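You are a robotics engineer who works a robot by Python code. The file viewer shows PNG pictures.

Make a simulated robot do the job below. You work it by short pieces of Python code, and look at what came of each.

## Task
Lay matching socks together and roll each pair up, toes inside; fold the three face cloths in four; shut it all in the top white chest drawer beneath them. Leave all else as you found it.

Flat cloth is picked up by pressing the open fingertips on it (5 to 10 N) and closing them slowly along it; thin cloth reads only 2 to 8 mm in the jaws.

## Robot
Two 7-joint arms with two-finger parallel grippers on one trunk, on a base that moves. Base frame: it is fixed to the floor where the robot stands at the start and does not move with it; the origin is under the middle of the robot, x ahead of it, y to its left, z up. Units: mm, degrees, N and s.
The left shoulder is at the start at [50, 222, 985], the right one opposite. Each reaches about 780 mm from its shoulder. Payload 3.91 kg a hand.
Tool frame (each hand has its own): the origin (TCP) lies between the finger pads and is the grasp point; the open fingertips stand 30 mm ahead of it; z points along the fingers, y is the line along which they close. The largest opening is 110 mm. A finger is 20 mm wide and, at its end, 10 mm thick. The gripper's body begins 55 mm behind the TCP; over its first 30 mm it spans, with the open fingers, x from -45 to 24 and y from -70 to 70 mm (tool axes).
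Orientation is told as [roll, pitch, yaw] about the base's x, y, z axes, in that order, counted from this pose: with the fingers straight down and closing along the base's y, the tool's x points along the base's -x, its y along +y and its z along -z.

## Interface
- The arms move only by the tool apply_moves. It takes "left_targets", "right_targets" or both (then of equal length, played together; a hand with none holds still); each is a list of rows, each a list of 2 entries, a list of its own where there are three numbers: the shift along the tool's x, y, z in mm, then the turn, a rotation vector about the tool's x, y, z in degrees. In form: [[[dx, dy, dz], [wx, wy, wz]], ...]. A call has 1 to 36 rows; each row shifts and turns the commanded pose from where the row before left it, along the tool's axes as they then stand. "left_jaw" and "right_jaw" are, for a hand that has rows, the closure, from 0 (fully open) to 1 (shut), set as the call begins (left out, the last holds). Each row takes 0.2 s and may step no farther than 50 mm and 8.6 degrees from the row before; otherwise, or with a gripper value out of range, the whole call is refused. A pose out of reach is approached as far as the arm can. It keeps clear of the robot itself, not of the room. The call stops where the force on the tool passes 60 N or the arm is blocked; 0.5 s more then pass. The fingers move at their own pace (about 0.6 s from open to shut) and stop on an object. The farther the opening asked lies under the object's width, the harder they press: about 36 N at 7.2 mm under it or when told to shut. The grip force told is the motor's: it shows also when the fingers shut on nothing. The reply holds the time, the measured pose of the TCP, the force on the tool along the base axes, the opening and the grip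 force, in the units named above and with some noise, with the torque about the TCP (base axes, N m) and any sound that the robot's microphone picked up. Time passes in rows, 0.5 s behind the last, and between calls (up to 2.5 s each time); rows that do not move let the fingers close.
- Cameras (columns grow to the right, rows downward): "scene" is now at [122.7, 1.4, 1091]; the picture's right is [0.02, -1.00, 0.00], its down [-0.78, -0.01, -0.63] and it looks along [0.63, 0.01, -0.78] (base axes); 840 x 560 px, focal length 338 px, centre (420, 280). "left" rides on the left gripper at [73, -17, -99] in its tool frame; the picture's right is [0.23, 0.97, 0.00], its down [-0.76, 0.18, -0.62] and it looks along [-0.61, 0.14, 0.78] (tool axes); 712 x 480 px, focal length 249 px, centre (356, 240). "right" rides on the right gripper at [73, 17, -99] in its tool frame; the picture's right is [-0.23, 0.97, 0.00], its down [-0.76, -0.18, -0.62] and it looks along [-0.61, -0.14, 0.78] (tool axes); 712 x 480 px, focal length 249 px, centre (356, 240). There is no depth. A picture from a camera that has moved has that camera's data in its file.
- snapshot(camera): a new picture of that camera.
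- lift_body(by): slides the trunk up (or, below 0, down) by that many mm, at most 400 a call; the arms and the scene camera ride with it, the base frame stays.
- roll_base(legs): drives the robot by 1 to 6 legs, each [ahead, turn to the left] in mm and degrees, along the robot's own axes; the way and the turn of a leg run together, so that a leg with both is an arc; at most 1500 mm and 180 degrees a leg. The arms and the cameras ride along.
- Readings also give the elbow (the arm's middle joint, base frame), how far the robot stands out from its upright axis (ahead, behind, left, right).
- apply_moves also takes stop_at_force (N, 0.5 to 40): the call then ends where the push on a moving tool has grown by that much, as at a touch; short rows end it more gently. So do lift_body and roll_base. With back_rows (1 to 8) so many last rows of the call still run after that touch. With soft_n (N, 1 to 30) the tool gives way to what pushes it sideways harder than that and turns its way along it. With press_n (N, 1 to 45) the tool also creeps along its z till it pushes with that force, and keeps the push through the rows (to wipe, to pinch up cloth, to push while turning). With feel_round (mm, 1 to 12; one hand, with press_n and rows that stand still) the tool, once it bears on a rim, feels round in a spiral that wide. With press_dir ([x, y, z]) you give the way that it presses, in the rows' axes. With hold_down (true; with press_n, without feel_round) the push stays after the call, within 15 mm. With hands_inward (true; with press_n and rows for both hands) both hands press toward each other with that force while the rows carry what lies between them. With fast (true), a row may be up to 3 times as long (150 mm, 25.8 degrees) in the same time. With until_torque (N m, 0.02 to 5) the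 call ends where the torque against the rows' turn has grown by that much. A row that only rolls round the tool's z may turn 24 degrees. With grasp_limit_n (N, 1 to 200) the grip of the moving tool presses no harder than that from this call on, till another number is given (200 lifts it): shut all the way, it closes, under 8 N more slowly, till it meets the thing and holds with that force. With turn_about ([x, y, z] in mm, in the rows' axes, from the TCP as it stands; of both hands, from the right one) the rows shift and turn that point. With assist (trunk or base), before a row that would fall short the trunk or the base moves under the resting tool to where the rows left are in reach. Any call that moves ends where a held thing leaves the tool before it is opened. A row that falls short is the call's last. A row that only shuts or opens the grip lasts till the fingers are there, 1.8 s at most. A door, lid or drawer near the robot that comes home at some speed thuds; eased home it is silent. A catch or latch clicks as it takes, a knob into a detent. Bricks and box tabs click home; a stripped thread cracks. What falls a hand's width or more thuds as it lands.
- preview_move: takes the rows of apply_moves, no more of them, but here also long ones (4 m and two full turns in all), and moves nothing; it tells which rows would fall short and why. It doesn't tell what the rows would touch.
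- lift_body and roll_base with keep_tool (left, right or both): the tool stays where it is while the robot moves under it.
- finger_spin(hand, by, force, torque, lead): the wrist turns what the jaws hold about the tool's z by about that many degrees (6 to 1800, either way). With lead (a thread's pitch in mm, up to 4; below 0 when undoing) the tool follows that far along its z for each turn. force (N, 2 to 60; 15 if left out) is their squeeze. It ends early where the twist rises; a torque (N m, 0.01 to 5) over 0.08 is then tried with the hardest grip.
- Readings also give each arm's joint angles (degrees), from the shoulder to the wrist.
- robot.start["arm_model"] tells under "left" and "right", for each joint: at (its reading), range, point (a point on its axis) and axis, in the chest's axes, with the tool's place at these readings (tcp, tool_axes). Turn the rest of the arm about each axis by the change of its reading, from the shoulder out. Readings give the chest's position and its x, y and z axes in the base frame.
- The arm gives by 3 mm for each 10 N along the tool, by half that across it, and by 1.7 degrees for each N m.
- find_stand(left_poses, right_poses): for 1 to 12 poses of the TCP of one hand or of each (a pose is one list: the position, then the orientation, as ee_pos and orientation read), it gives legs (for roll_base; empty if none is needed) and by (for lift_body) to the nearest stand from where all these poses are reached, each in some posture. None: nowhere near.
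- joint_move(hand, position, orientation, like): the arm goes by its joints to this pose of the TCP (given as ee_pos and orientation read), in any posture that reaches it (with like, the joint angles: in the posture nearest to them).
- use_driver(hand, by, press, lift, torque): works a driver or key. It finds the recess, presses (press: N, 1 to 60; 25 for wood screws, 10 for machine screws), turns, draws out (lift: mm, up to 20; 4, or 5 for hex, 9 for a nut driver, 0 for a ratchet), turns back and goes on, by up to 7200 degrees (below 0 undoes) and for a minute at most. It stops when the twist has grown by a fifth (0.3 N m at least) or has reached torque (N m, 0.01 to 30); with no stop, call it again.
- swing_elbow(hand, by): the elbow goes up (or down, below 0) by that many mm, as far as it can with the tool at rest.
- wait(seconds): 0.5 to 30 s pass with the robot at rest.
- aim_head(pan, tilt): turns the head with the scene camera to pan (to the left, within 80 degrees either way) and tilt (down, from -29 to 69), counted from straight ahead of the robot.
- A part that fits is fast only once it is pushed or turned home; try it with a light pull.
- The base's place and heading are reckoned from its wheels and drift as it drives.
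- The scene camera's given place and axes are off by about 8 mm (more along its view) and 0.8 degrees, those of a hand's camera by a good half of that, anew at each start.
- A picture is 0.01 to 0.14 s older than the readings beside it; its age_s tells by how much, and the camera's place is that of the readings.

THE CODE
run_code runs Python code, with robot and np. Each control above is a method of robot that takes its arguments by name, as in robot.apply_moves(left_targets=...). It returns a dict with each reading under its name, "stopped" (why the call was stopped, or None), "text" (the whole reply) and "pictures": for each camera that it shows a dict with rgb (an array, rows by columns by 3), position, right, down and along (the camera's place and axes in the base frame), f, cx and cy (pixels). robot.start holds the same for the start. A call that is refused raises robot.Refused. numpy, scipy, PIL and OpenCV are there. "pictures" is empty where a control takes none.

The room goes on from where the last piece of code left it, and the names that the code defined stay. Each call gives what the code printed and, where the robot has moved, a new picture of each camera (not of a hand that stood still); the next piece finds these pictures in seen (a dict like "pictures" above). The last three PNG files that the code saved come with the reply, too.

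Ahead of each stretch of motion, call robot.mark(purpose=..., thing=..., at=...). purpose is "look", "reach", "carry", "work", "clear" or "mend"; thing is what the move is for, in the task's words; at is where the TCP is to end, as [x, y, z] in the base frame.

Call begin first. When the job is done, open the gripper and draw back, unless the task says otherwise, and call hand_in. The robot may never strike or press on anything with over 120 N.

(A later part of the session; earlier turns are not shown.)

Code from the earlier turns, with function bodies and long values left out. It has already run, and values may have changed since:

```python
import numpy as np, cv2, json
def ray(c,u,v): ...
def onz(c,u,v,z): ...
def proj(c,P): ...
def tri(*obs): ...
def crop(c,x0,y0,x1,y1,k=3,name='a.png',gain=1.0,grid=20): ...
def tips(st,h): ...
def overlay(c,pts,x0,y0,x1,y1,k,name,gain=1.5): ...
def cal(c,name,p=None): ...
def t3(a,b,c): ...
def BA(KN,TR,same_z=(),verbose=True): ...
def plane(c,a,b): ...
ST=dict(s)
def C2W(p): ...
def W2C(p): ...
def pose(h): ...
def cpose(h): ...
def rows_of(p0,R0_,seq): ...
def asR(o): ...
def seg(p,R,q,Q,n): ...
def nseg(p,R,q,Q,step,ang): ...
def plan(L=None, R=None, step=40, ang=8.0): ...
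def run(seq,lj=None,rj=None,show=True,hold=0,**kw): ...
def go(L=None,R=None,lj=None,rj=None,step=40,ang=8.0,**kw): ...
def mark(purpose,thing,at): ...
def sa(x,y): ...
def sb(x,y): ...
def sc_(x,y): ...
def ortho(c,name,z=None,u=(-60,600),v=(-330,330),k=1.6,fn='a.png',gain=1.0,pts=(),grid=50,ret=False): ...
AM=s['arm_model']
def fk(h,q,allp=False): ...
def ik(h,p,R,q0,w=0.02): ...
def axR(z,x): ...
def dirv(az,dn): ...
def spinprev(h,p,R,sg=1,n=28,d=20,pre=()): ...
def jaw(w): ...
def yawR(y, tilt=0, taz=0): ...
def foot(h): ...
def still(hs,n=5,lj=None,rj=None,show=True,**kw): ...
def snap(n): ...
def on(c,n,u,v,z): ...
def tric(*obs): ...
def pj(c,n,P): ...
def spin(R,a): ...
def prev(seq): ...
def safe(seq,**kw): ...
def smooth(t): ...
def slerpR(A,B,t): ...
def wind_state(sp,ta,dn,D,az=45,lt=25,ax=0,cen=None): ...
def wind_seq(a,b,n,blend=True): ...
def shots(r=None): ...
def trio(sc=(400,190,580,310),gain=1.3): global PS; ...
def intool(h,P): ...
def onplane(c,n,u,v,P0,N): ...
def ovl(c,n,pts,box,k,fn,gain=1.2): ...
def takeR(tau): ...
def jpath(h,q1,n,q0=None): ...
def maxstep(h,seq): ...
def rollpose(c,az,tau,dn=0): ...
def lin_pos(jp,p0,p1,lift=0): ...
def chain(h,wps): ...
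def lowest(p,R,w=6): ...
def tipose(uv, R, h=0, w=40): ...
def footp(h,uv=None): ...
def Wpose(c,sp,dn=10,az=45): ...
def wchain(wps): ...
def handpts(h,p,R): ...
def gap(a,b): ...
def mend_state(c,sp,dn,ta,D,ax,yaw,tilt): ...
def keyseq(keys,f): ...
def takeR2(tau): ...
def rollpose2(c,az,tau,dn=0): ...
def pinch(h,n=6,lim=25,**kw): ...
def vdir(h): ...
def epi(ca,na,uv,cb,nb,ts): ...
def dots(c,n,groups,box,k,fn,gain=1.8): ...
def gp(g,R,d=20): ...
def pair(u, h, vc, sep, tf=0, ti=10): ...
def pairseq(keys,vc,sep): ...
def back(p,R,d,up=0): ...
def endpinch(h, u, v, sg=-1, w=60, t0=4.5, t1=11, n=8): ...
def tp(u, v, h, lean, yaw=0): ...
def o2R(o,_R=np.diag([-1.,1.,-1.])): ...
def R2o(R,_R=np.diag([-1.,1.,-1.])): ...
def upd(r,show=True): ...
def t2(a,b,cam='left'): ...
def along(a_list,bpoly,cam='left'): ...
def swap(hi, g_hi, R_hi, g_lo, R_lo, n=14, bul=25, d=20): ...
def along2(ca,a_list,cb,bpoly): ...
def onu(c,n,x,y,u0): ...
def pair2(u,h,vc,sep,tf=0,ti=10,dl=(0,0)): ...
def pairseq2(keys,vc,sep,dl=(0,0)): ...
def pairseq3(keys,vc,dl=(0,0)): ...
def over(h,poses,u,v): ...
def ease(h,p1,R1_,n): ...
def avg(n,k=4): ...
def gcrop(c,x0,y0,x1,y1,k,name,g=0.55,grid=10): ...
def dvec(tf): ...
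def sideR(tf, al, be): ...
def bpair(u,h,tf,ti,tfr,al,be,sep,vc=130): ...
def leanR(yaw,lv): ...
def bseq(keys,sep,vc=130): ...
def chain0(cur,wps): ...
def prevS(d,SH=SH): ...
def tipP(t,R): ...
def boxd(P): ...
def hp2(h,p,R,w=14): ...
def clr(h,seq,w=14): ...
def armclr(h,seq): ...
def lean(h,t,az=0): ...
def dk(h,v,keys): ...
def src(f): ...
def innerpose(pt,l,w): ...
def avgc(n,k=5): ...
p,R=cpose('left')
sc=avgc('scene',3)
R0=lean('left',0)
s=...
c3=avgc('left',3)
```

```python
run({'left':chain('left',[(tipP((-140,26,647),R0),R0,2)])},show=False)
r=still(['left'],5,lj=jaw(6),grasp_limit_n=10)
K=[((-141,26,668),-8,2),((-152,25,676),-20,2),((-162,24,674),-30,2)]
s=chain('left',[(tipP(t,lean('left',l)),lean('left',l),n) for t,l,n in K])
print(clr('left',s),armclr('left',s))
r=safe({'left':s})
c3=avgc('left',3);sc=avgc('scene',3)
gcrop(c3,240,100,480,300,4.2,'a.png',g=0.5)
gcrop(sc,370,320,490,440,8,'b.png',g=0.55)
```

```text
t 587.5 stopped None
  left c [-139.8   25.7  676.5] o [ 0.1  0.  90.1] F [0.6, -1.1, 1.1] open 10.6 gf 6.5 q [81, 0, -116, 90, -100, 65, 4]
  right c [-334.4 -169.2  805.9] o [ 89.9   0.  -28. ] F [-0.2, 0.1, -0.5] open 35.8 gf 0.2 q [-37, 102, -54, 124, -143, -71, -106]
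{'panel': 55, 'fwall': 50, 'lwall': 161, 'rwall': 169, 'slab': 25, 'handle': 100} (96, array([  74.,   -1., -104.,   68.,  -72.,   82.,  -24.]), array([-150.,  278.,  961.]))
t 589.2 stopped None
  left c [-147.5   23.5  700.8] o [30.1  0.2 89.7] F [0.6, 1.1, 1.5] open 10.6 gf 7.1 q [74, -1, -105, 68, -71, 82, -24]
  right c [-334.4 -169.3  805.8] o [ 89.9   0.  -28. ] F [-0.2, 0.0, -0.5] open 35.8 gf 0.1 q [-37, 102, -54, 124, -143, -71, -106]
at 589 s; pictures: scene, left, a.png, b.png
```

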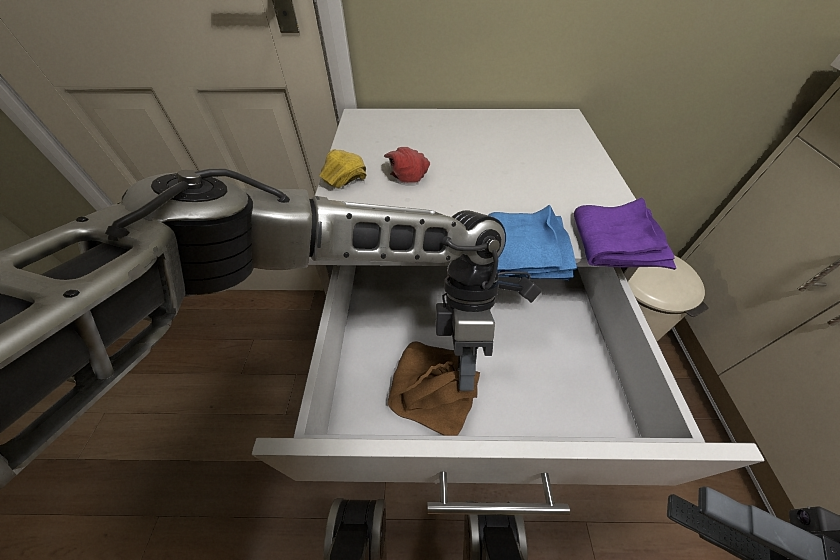

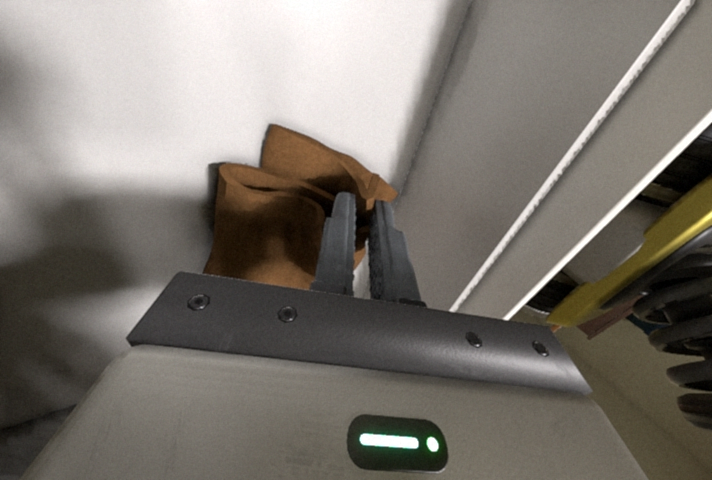

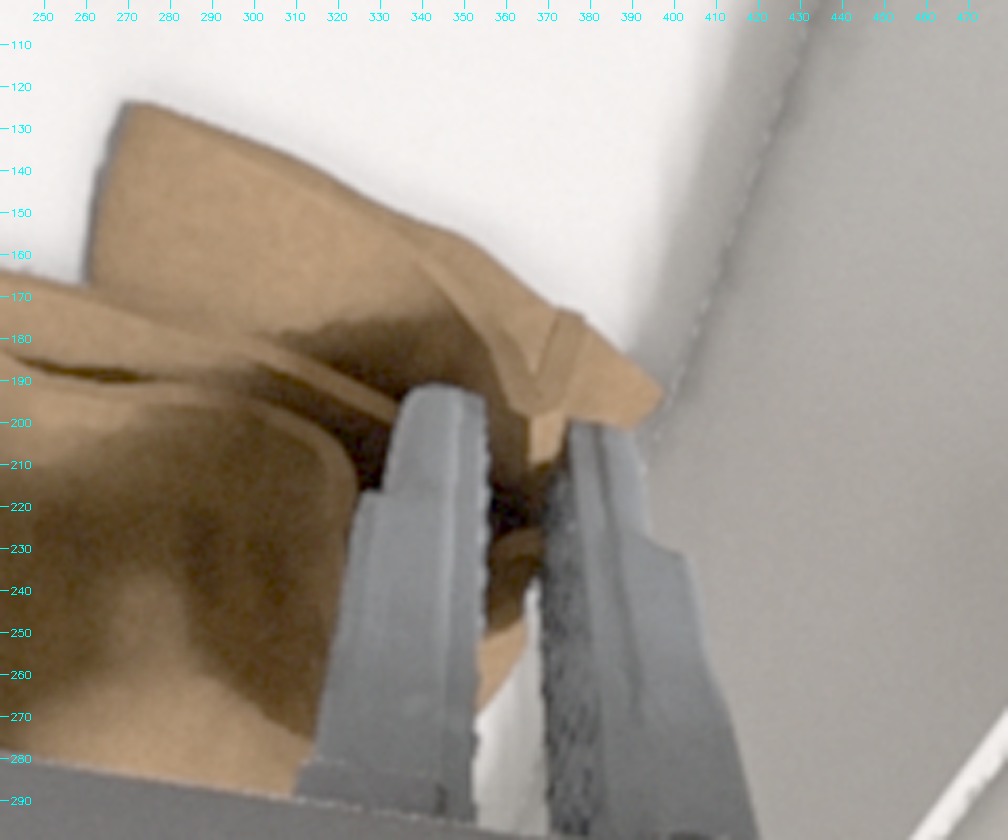

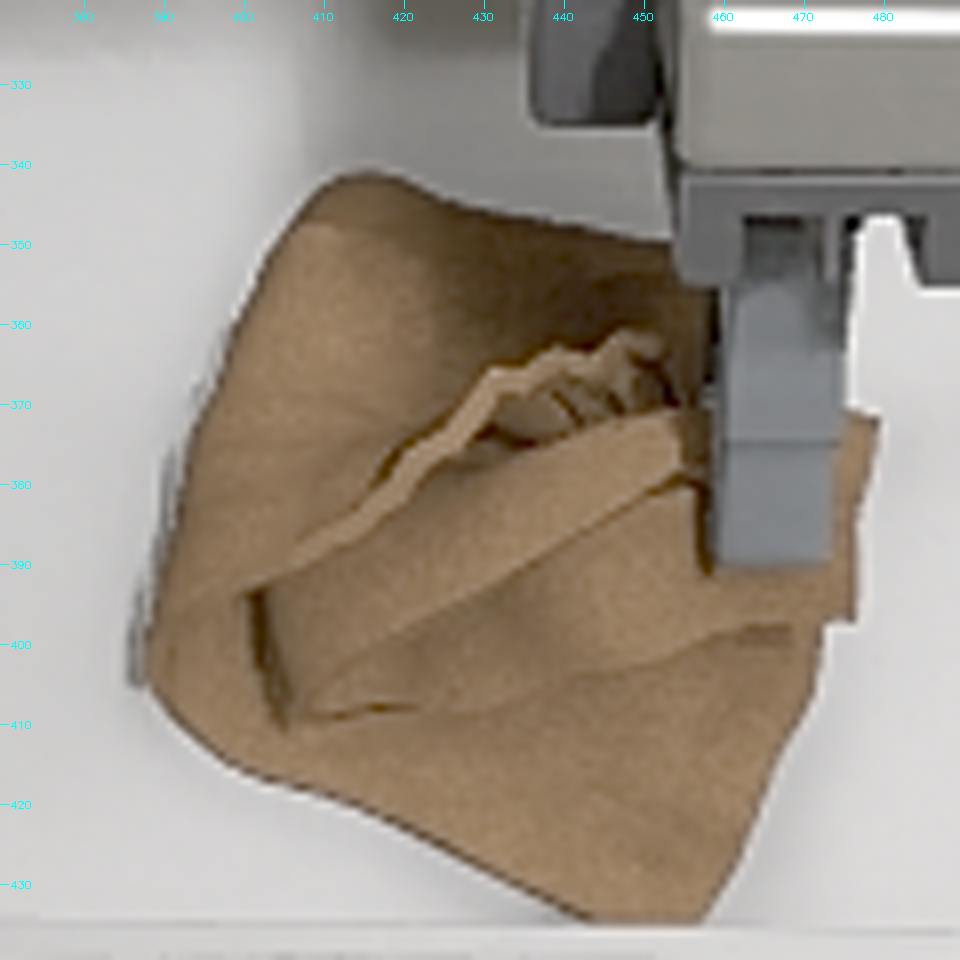

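```python
K=[((-172,24,672),-30,2),((-176,24,700),-22,2),((-160,40,745),-10,2),((-135,60,780),3,3)]
s=chain('left',[(tipP(t,lean('left',l)),lean('left',l),n) for t,l,n in K])
print(clr('left',s,40),armclr('left',s))
r=safe({'left':s},lj=jaw(40))
c3=avgc('left',3);sc=avgc('scene',3)
ortho(c3,'left',z=630,u=(-260,-20),v=(-40,200),k=3.8,fn='c.png',gain=1.2,grid=20)
gcrop(sc,370,320,500,440,8,'b.png',g=0.55)
```

```text
{'panel': 56, 'fwall': 43, 'lwall': 163, 'rwall': 169, 'slab': 30, 'handle': 78} (98, array([  96.,   11., -105.,  107.,  -91.,   75.,    6.]), array([-139.,  339., 1075.]))
t 591.5 stopped None
  left c [-136.9   61.4  810. ] o [-3.5  0.3 90.3] F [0.2, -1.7, -0.4] open 40.6 gf 0.1 q [98, 11, -107, 108, -91, 73, 7]
  right c [-334.4 -169.3  805.8] o [ 89.9   0.  -28. ] F [-0.3, -0.1, 0.2] open 35.8 gf 0.0 q [-37, 102, -54, 124, -143, -71, -106]
at 591 s; pictures: scene, left, c.png, b.png
```

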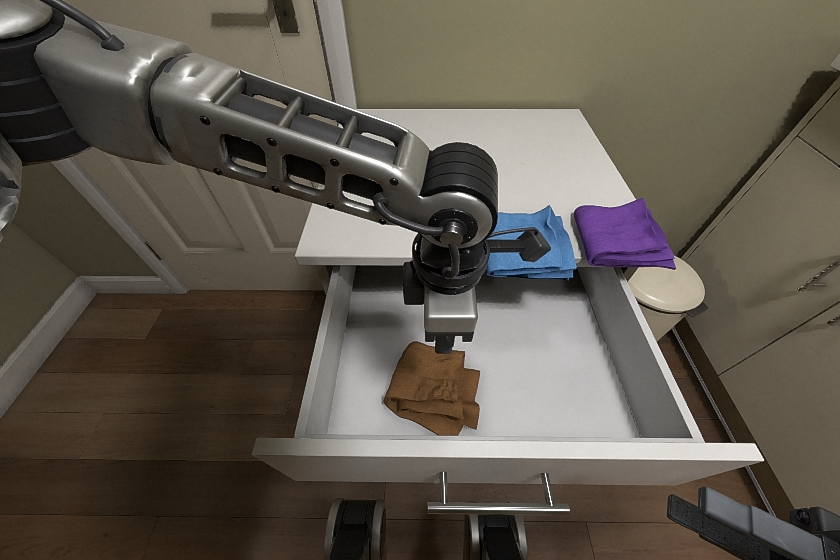

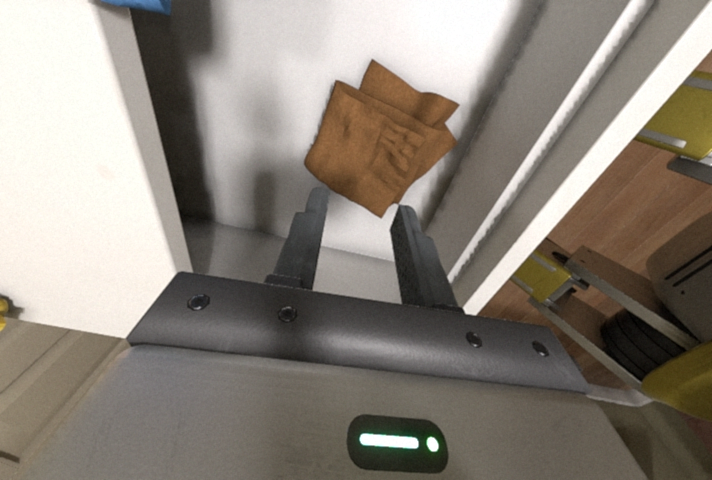

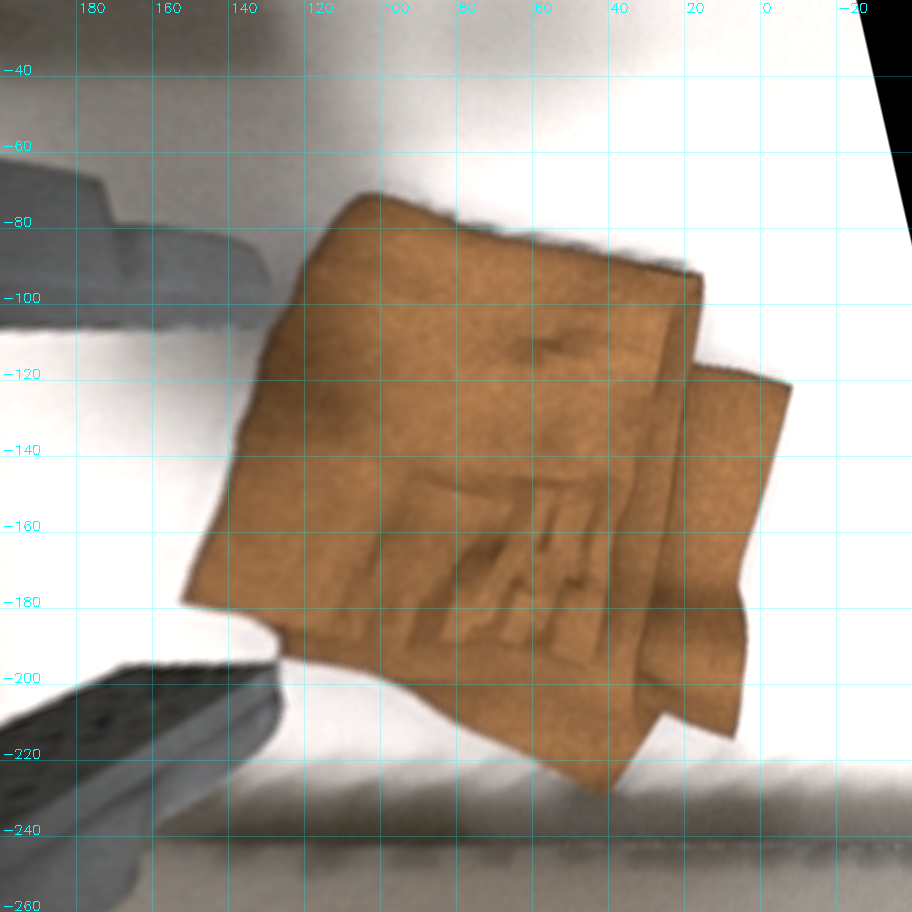

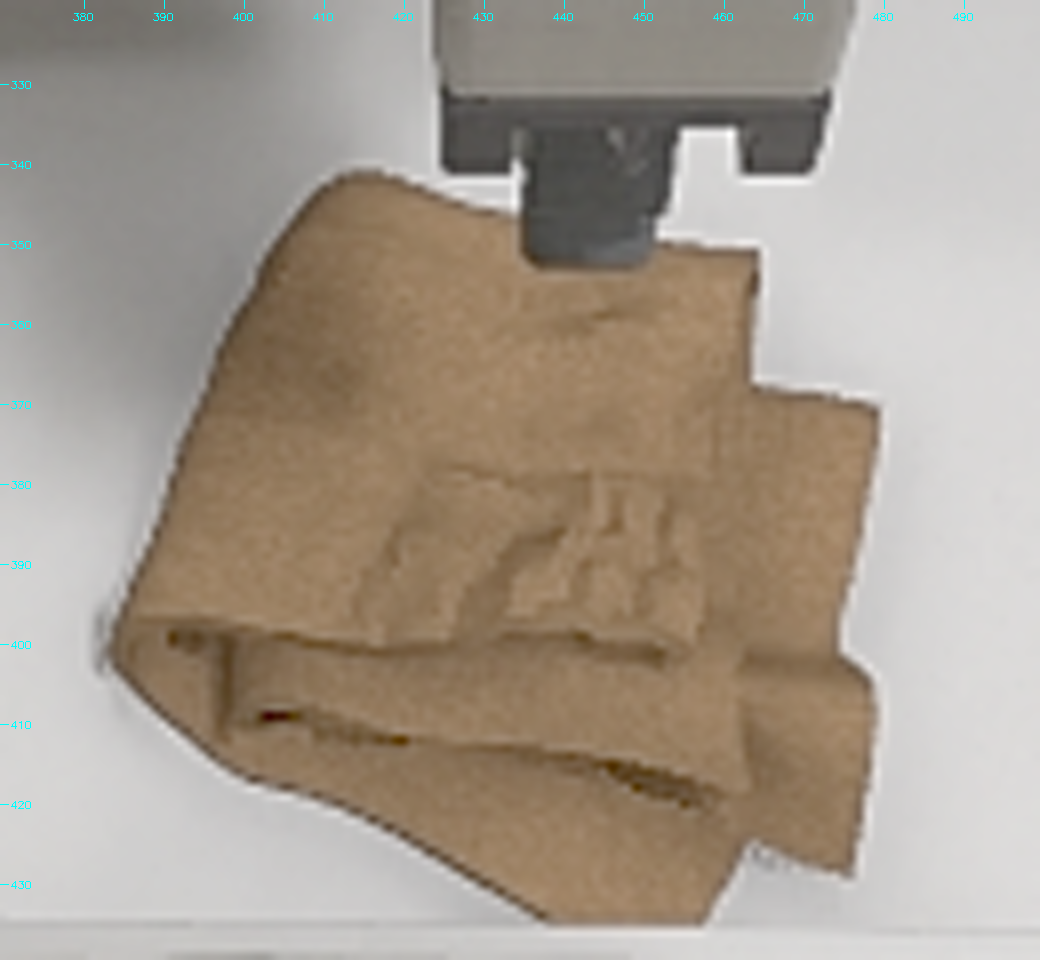

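```python
Ra=lean('left',0,-14);Rb=lean('left',0,0)
mark('carry','brown face cloth',tipP((-152,160,637),Rb))
s=chain('left',[(tipP((-137,74,690),Ra),Ra,4),(tipP((-137,75,646),Ra),Ra,3)])
print(clr('left',s,50),armclr('left',s))
r=safe({'left':s},lj=jaw(50),show=False)
r=run({'left':chain('left',[(tipP((-137,75,630),Ra),Ra,5)])},stop_at_force=5)
p,R=cpose('left');t=p+30*R[:,2];print(t)
s=chain('left',[(tipP((-152,160,t[2]-0.5),Rb),Rb,8)]);print(clr('left',s,50))
r=safe({'left':s})
c3=avgc('left',2);sc=avgc('scene',2)
gcrop(c3,230,100,490,300,4,'a.png',g=0.5)
gcrop(sc,320,320,470,440,7,'b.png',g=0.55)
```

```text
{'panel': 49, 'fwall': 37, 'lwall': 96, 'rwall': 214, 'slab': 52, 'handle': 84} (156, array([  83.,    9., -118.,   97., -102.,   62.,  -10.]), array([-140.,  328., 1004.]))
t 594.8 stopped stopped in row 5 (left hand): the force on the tool changed by as much as was asked; the commanded pose now lies on the row's line, as far along as the tool got
  left c [-136.9   74.6  668.5] o [ 0.4 -0.3 75.8] F [-0.8, -1.3, 3.8] open 49.7 gf 0.3 q [82, 8, -118, 96, -102, 63, -11]
  right c [-334.6 -169.1  805.8] o [ 89.9   0.  -28. ] F [-1.1, 0.2, 0.0] open 35.8 gf 0.2 q [-37, 102, -54, 124, -143, -71, -106]
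   stopped in row 5 (left hand): the force on the tool changed by as much as was asked; the commanded pose now lies on the row's line, as far along as the tool got
[-137.    74.8  638.5]
{'panel': 38, 'fwall': 25, 'lwall': 26, 'rwall': 223, 'slab': 54, 'handle': 77}
t 596.9 stopped None
  left c [-152.2  159.3  667.6] o [-0.4  0.7 89.9] F [2.2, -3.8, 5.3] open 49.7 gf 0.0 q [83, 25, -121, 110, -110, 60, 3]
  right c [-334.5 -169.4  805.8] o [ 89.9   0.  -28. ] F [-1.3, 0.1, 0.1] open 35.8 gf 0.1 q [-37, 102, -54, 124, -143, -71, -106]
at 597 s; pictures: scene, left, a.png, b.png
```

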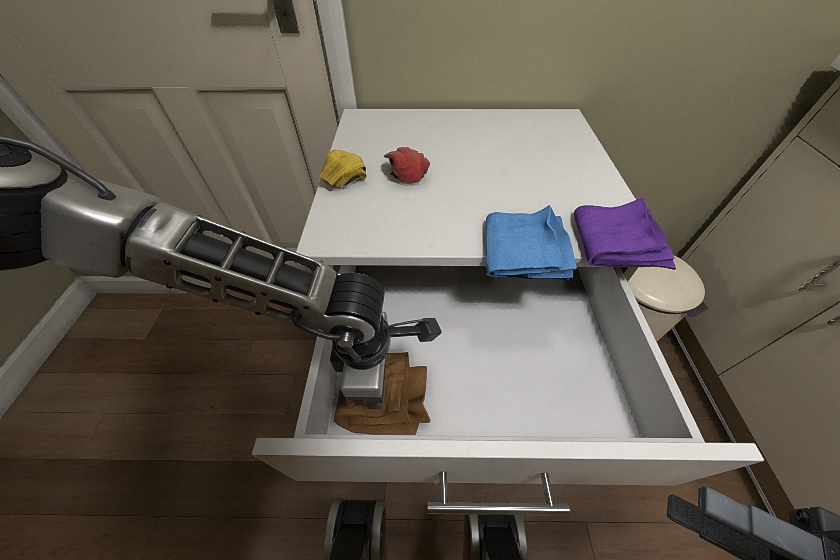

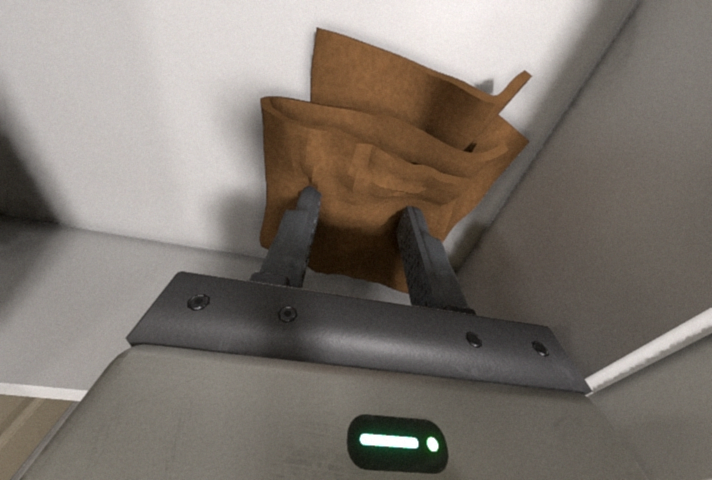

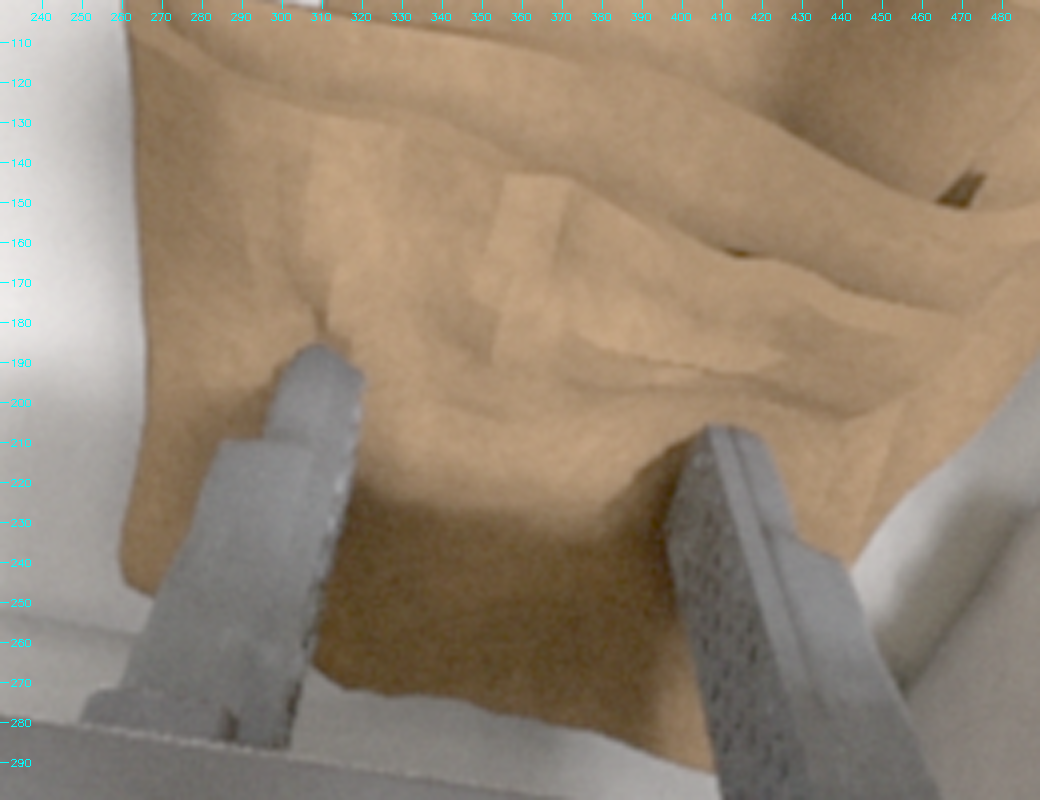

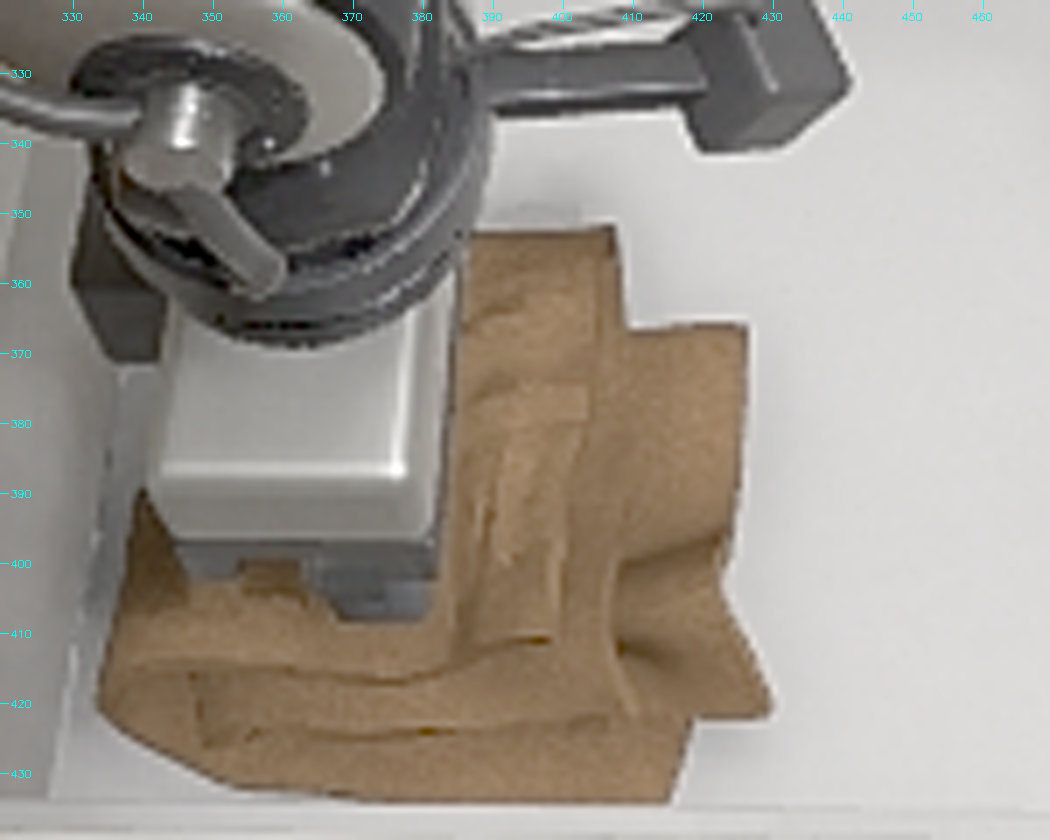

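```python
K=[((-152,160,680),0,2),((-135,170,760),6,3),((-110,185,815),15,2)]
s=chain('left',[(tipP(t,lean('left',l)),lean('left',l),n) for t,l,n in K])
mark('clear','brown face cloth',s[-1][0])
r=safe({'left':s})
c3=avgc('left',3);sc=avgc('scene',3)
ortho(c3,'left',z=630,u=(-260,-40),v=(30,250),k=4,fn='c.png',gain=1.2,grid=20)
gcrop(sc,320,330,450,440,8,'b.png',g=0.55)
```

```text
t 598.8 stopped None
  left c [-117.6  184.8  842.7] o [-14.9  -0.5  89.9] F [0.6, -2.2, -1.6] open 49.7 gf 0.3 q [106, 35, -112, 128, -102, 74, 4]
  right c [-334.4 -169.3  805.8] o [ 89.9   0.  -28. ] F [-0.4, 2.0, -0.9] open 35.8 gf 0.1 q [-37, 102, -54, 124, -144, -71, -106]
at 599 s; pictures: scene, left, c.png, b.png
```

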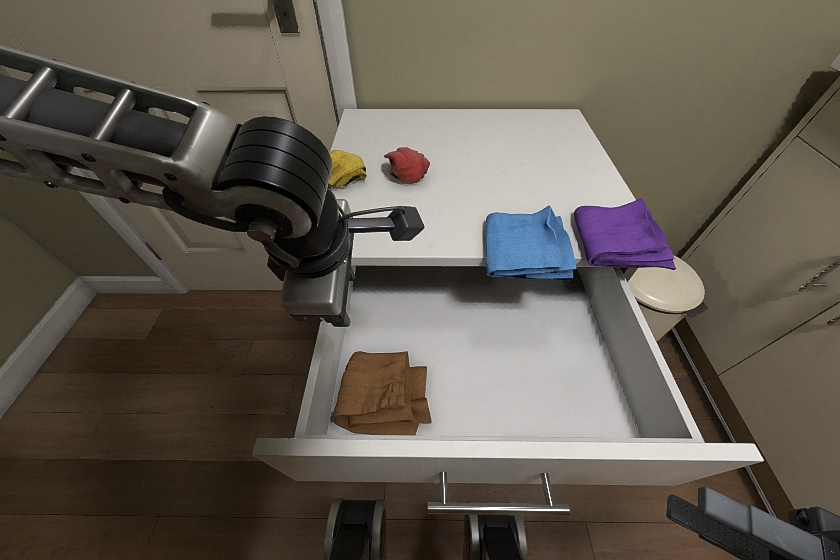

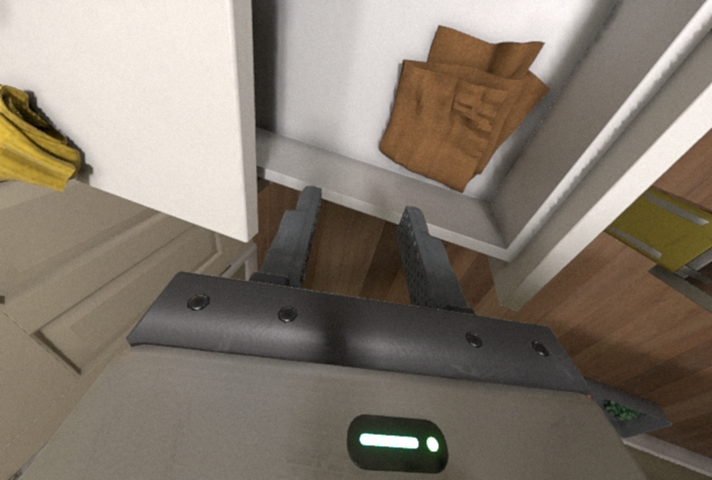

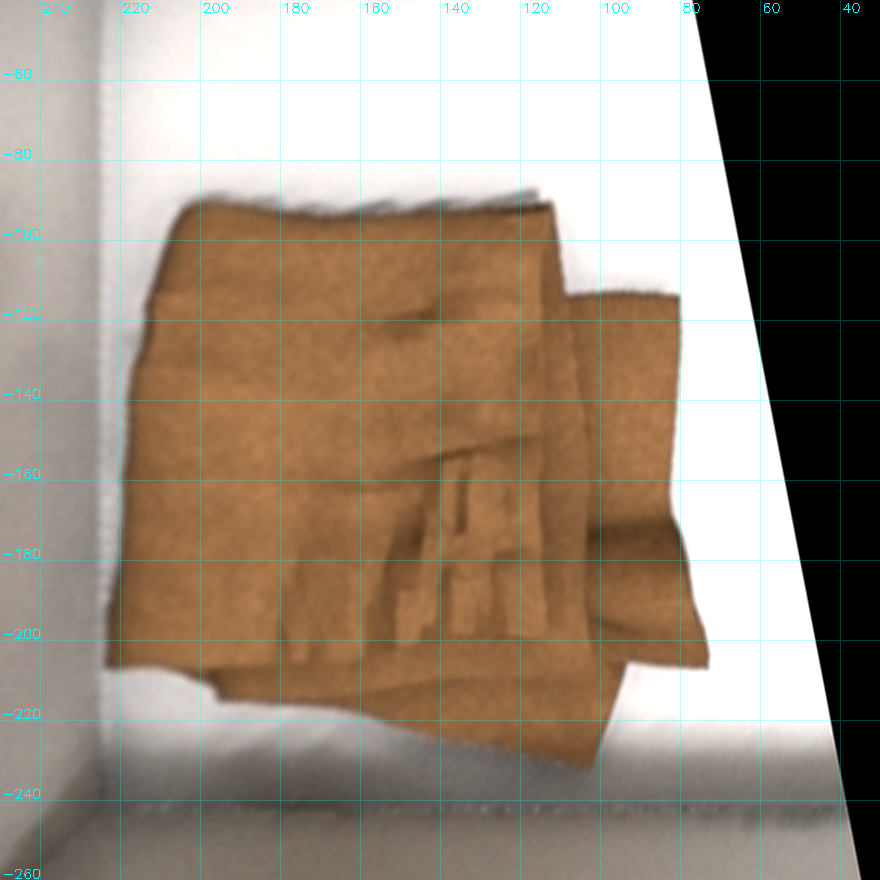

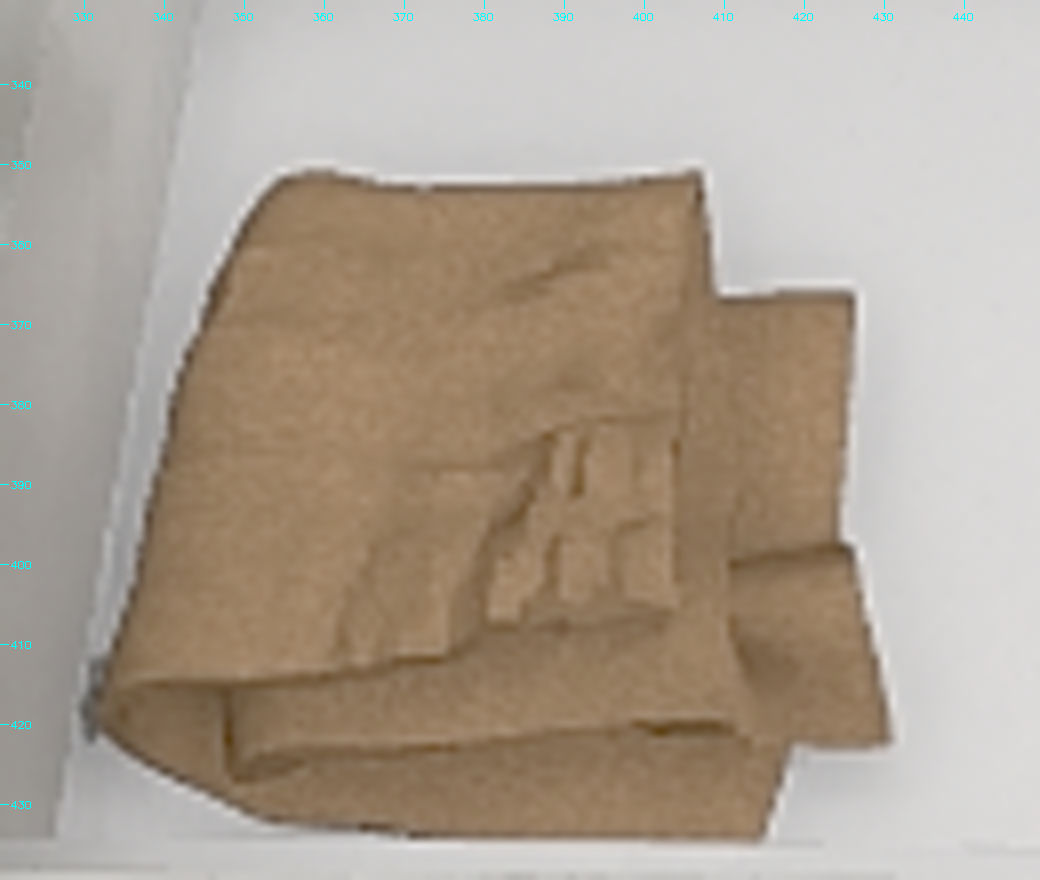

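```python
sc=avgc('scene',6);rc=avgc('right',6)
gcrop(sc,475,185,690,295,5,'a.png',g=0.7)
gcrop(rc,340,195,440,310,8,'b.png',g=0.55)
ortho(sc,'scene',z=792,u=(-70,140),v=(-310,20),k=3.2,fn='c.png',gain=1.2,grid=20)
```

```text
at 599 s; pictures: a.png, b.png, c.png
```

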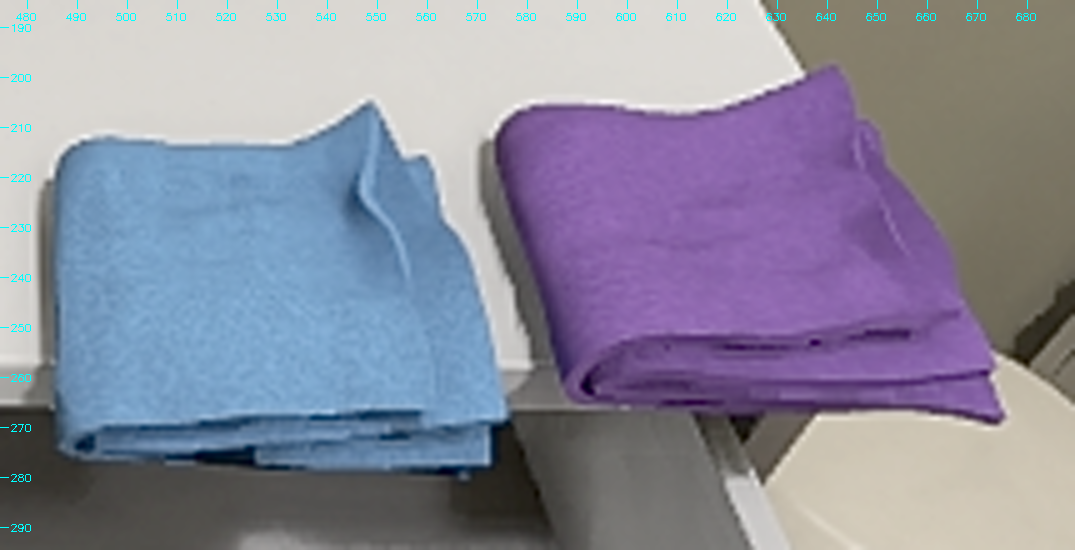

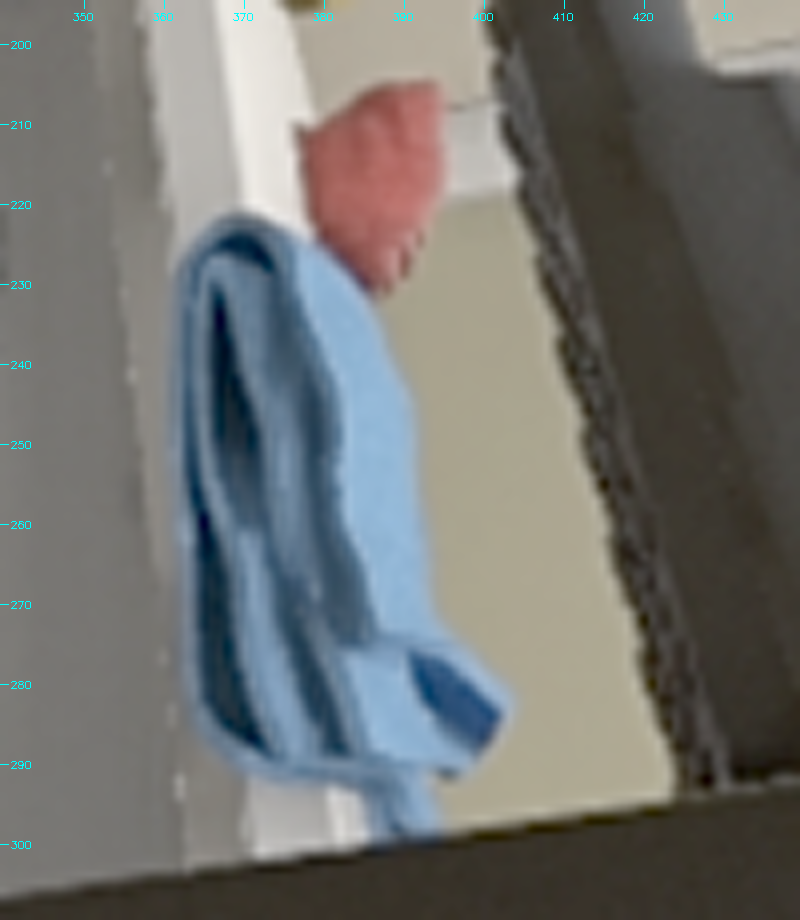

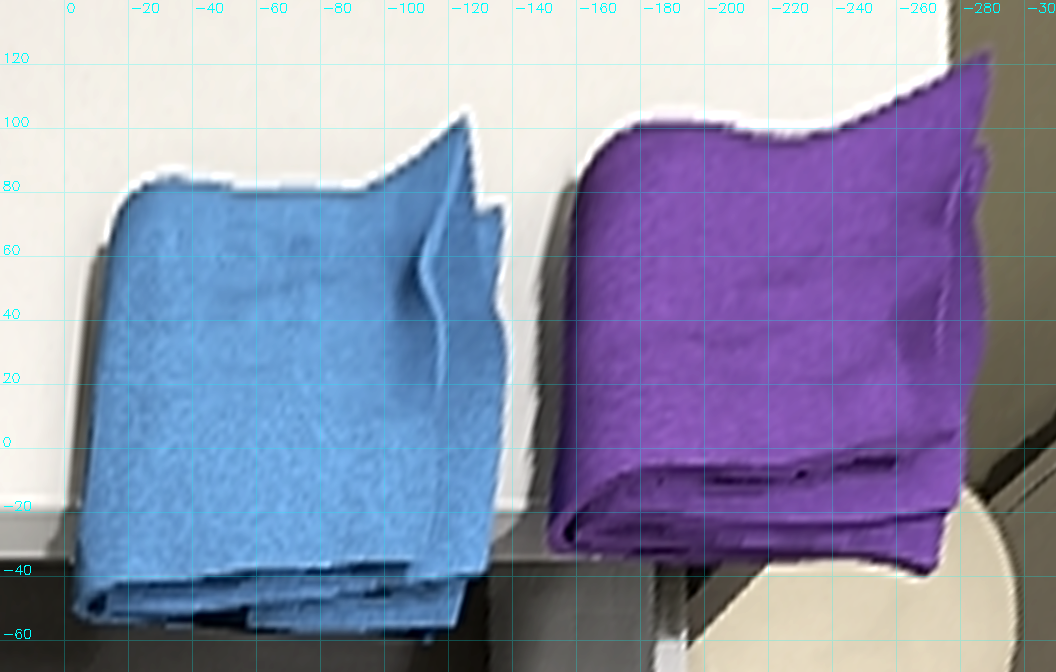

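```python
for nm,a,b in [('L1',(559,266.5),(385.5,275)),('L2',(576,268.5),(385,290)),('L3',(573,277.3),(375,291)),('L4',(567.5,280),(365,286)),('fold front',(486.5,272),(368,221.5))]:
    print(nm,tric((sc,'scene',*a),(rc,'right',*b)))
for nm,a in [('L1',(657,250)),('L2',(667,247)),('L3',(673,259)),('L4',(675,268.5))]:
    print(nm,[on(sc,'scene',*a,z).round() for z in (775,785,795,805)])
print(AM['right']['range'])
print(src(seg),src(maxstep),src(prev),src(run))
```

```text
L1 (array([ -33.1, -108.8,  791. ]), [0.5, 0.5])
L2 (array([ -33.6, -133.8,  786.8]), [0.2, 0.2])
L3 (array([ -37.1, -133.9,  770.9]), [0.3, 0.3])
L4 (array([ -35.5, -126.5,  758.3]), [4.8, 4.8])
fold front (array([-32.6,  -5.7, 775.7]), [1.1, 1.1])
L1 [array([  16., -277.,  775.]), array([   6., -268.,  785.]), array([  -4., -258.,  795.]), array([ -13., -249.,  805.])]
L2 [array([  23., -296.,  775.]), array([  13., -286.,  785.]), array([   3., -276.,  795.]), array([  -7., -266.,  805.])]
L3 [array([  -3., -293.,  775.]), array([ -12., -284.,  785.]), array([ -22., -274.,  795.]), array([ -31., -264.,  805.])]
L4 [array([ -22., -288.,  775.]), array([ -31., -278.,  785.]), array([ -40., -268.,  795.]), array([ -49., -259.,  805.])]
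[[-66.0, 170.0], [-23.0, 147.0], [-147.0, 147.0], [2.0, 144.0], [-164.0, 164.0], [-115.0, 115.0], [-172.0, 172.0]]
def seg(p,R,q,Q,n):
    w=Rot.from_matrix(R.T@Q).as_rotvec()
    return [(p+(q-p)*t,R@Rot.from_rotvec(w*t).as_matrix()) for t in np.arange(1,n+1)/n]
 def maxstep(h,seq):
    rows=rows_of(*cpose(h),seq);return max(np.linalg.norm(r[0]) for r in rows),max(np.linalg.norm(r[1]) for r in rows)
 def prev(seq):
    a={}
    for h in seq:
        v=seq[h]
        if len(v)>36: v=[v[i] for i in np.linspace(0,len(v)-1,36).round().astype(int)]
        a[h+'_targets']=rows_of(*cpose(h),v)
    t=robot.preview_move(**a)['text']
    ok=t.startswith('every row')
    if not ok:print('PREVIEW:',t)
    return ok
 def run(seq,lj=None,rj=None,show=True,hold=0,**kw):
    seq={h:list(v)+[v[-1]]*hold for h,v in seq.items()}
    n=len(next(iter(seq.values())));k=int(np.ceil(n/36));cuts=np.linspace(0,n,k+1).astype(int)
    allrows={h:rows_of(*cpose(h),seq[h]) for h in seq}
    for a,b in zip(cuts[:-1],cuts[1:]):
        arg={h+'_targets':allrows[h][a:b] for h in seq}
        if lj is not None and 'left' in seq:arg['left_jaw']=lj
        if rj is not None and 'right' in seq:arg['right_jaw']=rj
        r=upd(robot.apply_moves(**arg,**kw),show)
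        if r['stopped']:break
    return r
at 599 s; pictures: none, as the robot has not moved
```

```python
p0,Rr=cpose('right');W0=p0-190*Rr[:,2]
AZ=28;Rg=lean('right',70,AZ)
pre=tipP((-62,-118,786),Rg);W1=pre-190*Rg[:,2];print(W0,W1,np.linalg.norm(W1-np.array([-436,-141,1043])))
def rpath(n=14):
    out=[]
    for t in np.arange(1,n+1)/n:
        e=t*t*(3-2*t)*0.5+t*0.5
        Q=slerpR(Rr,Rg,e) if 'slerpR' in globals() else None
        W=W0+(W1-W0)*e+np.array([0,0,1])*(48*np.sin(np.pi*min(1,e*1.0))**0.7)
        out.append((W+190*Q[:,2],Q))
    return out
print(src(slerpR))
Rq=rpath()
for a in Rq: print(a[0].round(),clr('right',[a],92))
print(maxstep('right',Rq),armclr('right',Rq),prev({'right':Rq}))
for k in [(-55,65,770,25),(-55,65,735,25),(-100,20,675,24),(-140,-22,642,22),(-150,-28,660,18)]:
    Q=lean('right',k[3],AZ);a=(tipP(k[:3],Q),Q);print(k,clr('right',[a],40))
```

```text
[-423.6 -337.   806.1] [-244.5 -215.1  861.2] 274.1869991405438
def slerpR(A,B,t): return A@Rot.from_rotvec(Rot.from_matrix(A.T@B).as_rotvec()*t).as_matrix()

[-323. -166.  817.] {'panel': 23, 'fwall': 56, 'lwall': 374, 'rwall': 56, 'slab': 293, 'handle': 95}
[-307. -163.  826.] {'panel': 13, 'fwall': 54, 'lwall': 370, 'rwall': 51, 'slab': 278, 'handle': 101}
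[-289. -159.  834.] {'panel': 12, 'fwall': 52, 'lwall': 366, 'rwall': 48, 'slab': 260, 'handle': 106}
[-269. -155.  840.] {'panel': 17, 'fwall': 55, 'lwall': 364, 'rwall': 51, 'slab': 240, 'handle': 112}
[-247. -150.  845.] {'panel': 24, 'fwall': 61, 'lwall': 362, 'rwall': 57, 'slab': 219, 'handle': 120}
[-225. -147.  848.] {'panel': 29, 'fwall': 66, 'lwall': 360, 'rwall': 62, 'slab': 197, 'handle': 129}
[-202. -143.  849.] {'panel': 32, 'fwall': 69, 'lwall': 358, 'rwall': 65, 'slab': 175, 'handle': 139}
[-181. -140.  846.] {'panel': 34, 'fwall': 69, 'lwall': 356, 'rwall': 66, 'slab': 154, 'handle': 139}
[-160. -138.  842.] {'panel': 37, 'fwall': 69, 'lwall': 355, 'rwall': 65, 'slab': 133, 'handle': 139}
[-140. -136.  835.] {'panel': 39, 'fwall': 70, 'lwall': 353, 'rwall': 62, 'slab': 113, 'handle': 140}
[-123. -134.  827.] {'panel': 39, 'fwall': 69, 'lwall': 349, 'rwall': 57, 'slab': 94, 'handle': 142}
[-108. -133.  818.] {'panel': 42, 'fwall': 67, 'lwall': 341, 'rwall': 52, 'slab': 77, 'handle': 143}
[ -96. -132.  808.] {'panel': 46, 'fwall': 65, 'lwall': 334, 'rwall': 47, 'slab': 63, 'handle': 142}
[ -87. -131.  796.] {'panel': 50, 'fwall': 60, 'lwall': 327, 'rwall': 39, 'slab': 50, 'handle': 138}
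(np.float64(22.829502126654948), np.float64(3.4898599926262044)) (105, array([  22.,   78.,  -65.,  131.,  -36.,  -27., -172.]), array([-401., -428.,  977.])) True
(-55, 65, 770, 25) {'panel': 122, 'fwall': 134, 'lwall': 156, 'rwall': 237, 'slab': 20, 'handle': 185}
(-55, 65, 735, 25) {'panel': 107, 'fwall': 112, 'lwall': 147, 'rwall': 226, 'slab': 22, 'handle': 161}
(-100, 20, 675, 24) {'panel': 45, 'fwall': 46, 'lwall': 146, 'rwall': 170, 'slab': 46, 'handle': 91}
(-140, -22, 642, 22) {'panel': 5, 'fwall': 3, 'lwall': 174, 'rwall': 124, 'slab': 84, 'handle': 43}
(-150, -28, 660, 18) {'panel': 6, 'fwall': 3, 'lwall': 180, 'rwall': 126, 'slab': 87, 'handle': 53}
at 599 s; pictures: scene
```

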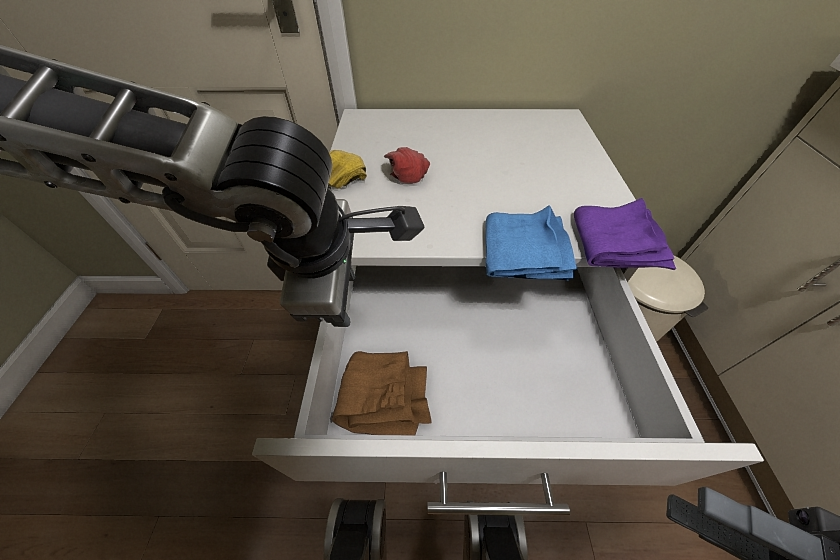

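```python
def LR(l,az=AZ): return lean('right',l,az)
def tk(K,h='right'): return [(tipP(k[:3],lean(h,k[3],k[4] if len(k)>5 else AZ)),lean(h,k[3],k[4] if len(k)>5 else AZ),k[-1]) for k in K]
rest=tk([(-12,-92,789,70,1),(5,-80,860,52,1),(10,-70,930,35,1),(-55,40,920,28,1),(-55,65,760,25,1),(-100,20,675,22,1),(-132,-20,642,18,1)])
full=[Rq[4],Rq[9],Rq[-1]]+[(a,b) for a,b,n in rest]
print(robot.preview_move(right_targets=rows_of(*cpose('right'),full))['text'])
def track(h,q,seq,w=.05):
    for p,R in seq:
        q,e1,e2=ik(h,p,R,q,w=w);print(p.round(),q.round(),round(e1,1),round(e2,1),fk(h,q,True)[2][3].round())
    return q
q=track('right',np.array(ST['right_joint angles'],float),Rq[::2]+[Rq[-1]]+[(a,b) for a,b,n in rest])
print()
qm=np.array([84,17,-131,114,-142,66,32.])
for sg in [(1,1,1,1,1,1,1),(1,1,-1,1,-1,1,-1)]:
    q0=qm*np.array(sg);print(sg,ik('right',*rest[-1][:2],q0,w=.05))
```

```text
right hand would fall short: row 6, 7, 8, 9, 10 (row 6: joint 2, 7 at its end (1 is at the shoulder); short by 44.0 mm and 9.0 degrees; another posture of the arm reaches the last pose; with assist the robot looks for a place from which the rows are in reach)
[-323. -166.  817.] [ -36.  104.  -54.  127. -140.  -70. -107.] 0.0 0.0 [-396. -434. 1090.]
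[-289. -159.  834.] [ -32.  109.  -53.  132. -131.  -66. -107.] 0.0 0.0 [-386. -428. 1111.]
[-247. -150.  845.] [ -28.  111.  -49.  137. -119.  -59. -108.] 0.0 0.0 [-384. -424. 1126.]
[-202. -143.  849.] [ -24.  109.  -42.  140. -104.  -49. -111.] 0.0 0.0 [-391. -427. 1121.]
[-160. -138.  842.] [ -22.  101.  -32.  140.  -86.  -35. -122.] 0.1 0.0 [-406. -435. 1086.]
[-123. -134.  827.] [ -12.   87.  -32.  137.  -57.  -22. -152.] 0.2 0.1 [-430. -438. 1017.]
[ -96. -132.  808.] [  11.   79.  -52.  133.  -37.  -25. -172.] 0.2 0.1 [-415. -431.  983.]
[ -87. -131.  796.] [  22.   78.  -65.  131.  -36.  -27. -172.] 0.1 0.1 [-401. -428.  977.]
[ -37. -105.  799.] [  55.   69.  -93.  124.  -28.  -31. -172.] 0.1 0.1 [-338. -413.  977.]
[-16. -91. 878.] [ 126.   50. -147.  128.   17.  -30. -172.] 3.1 1.7 [-270. -365. 1153.]
[ -5. -78. 955.] [ 142.   34. -147.  128.   47.  -33. -172.] 25.2 16.1 [-270. -299. 1239.]
[-67.  33. 946.] [ 155.    4. -147.  127.   74.  -16. -172.] 11.0 8.4 [-296. -155. 1311.]
[-66.  59. 787.] [ 125.   -2. -147.  114.   62.  -23. -168.] 0.0 0.0 [-184. -123. 1205.]
[-110.   15.  703.] [ 107.    9. -147.  118.   41.  -36. -161.] 0.0 0.0 [-150. -179. 1118.]
[-140.  -24.  671.] [  99.   18. -147.  120.   37.  -40. -168.] 0.0 0.0 [-153. -226. 1078.]

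(1, 1, 1, 1, 1, 1, 1) (array([  96.6,   21.7, -143.5,  119.9, -141.5,   42.8,    7. ]), np.float64(0.026193331203972735), np.float64(0.020107224608268425))
(1, 1, -1, 1, -1, 1, -1) (array([ 92.6, -23. , 147. , 108. , 117.9,  72.4, 138.9]), np.float64(76.54128221359746), np.float64(26.394832460828855))
at 599 s; pictures: scene
```

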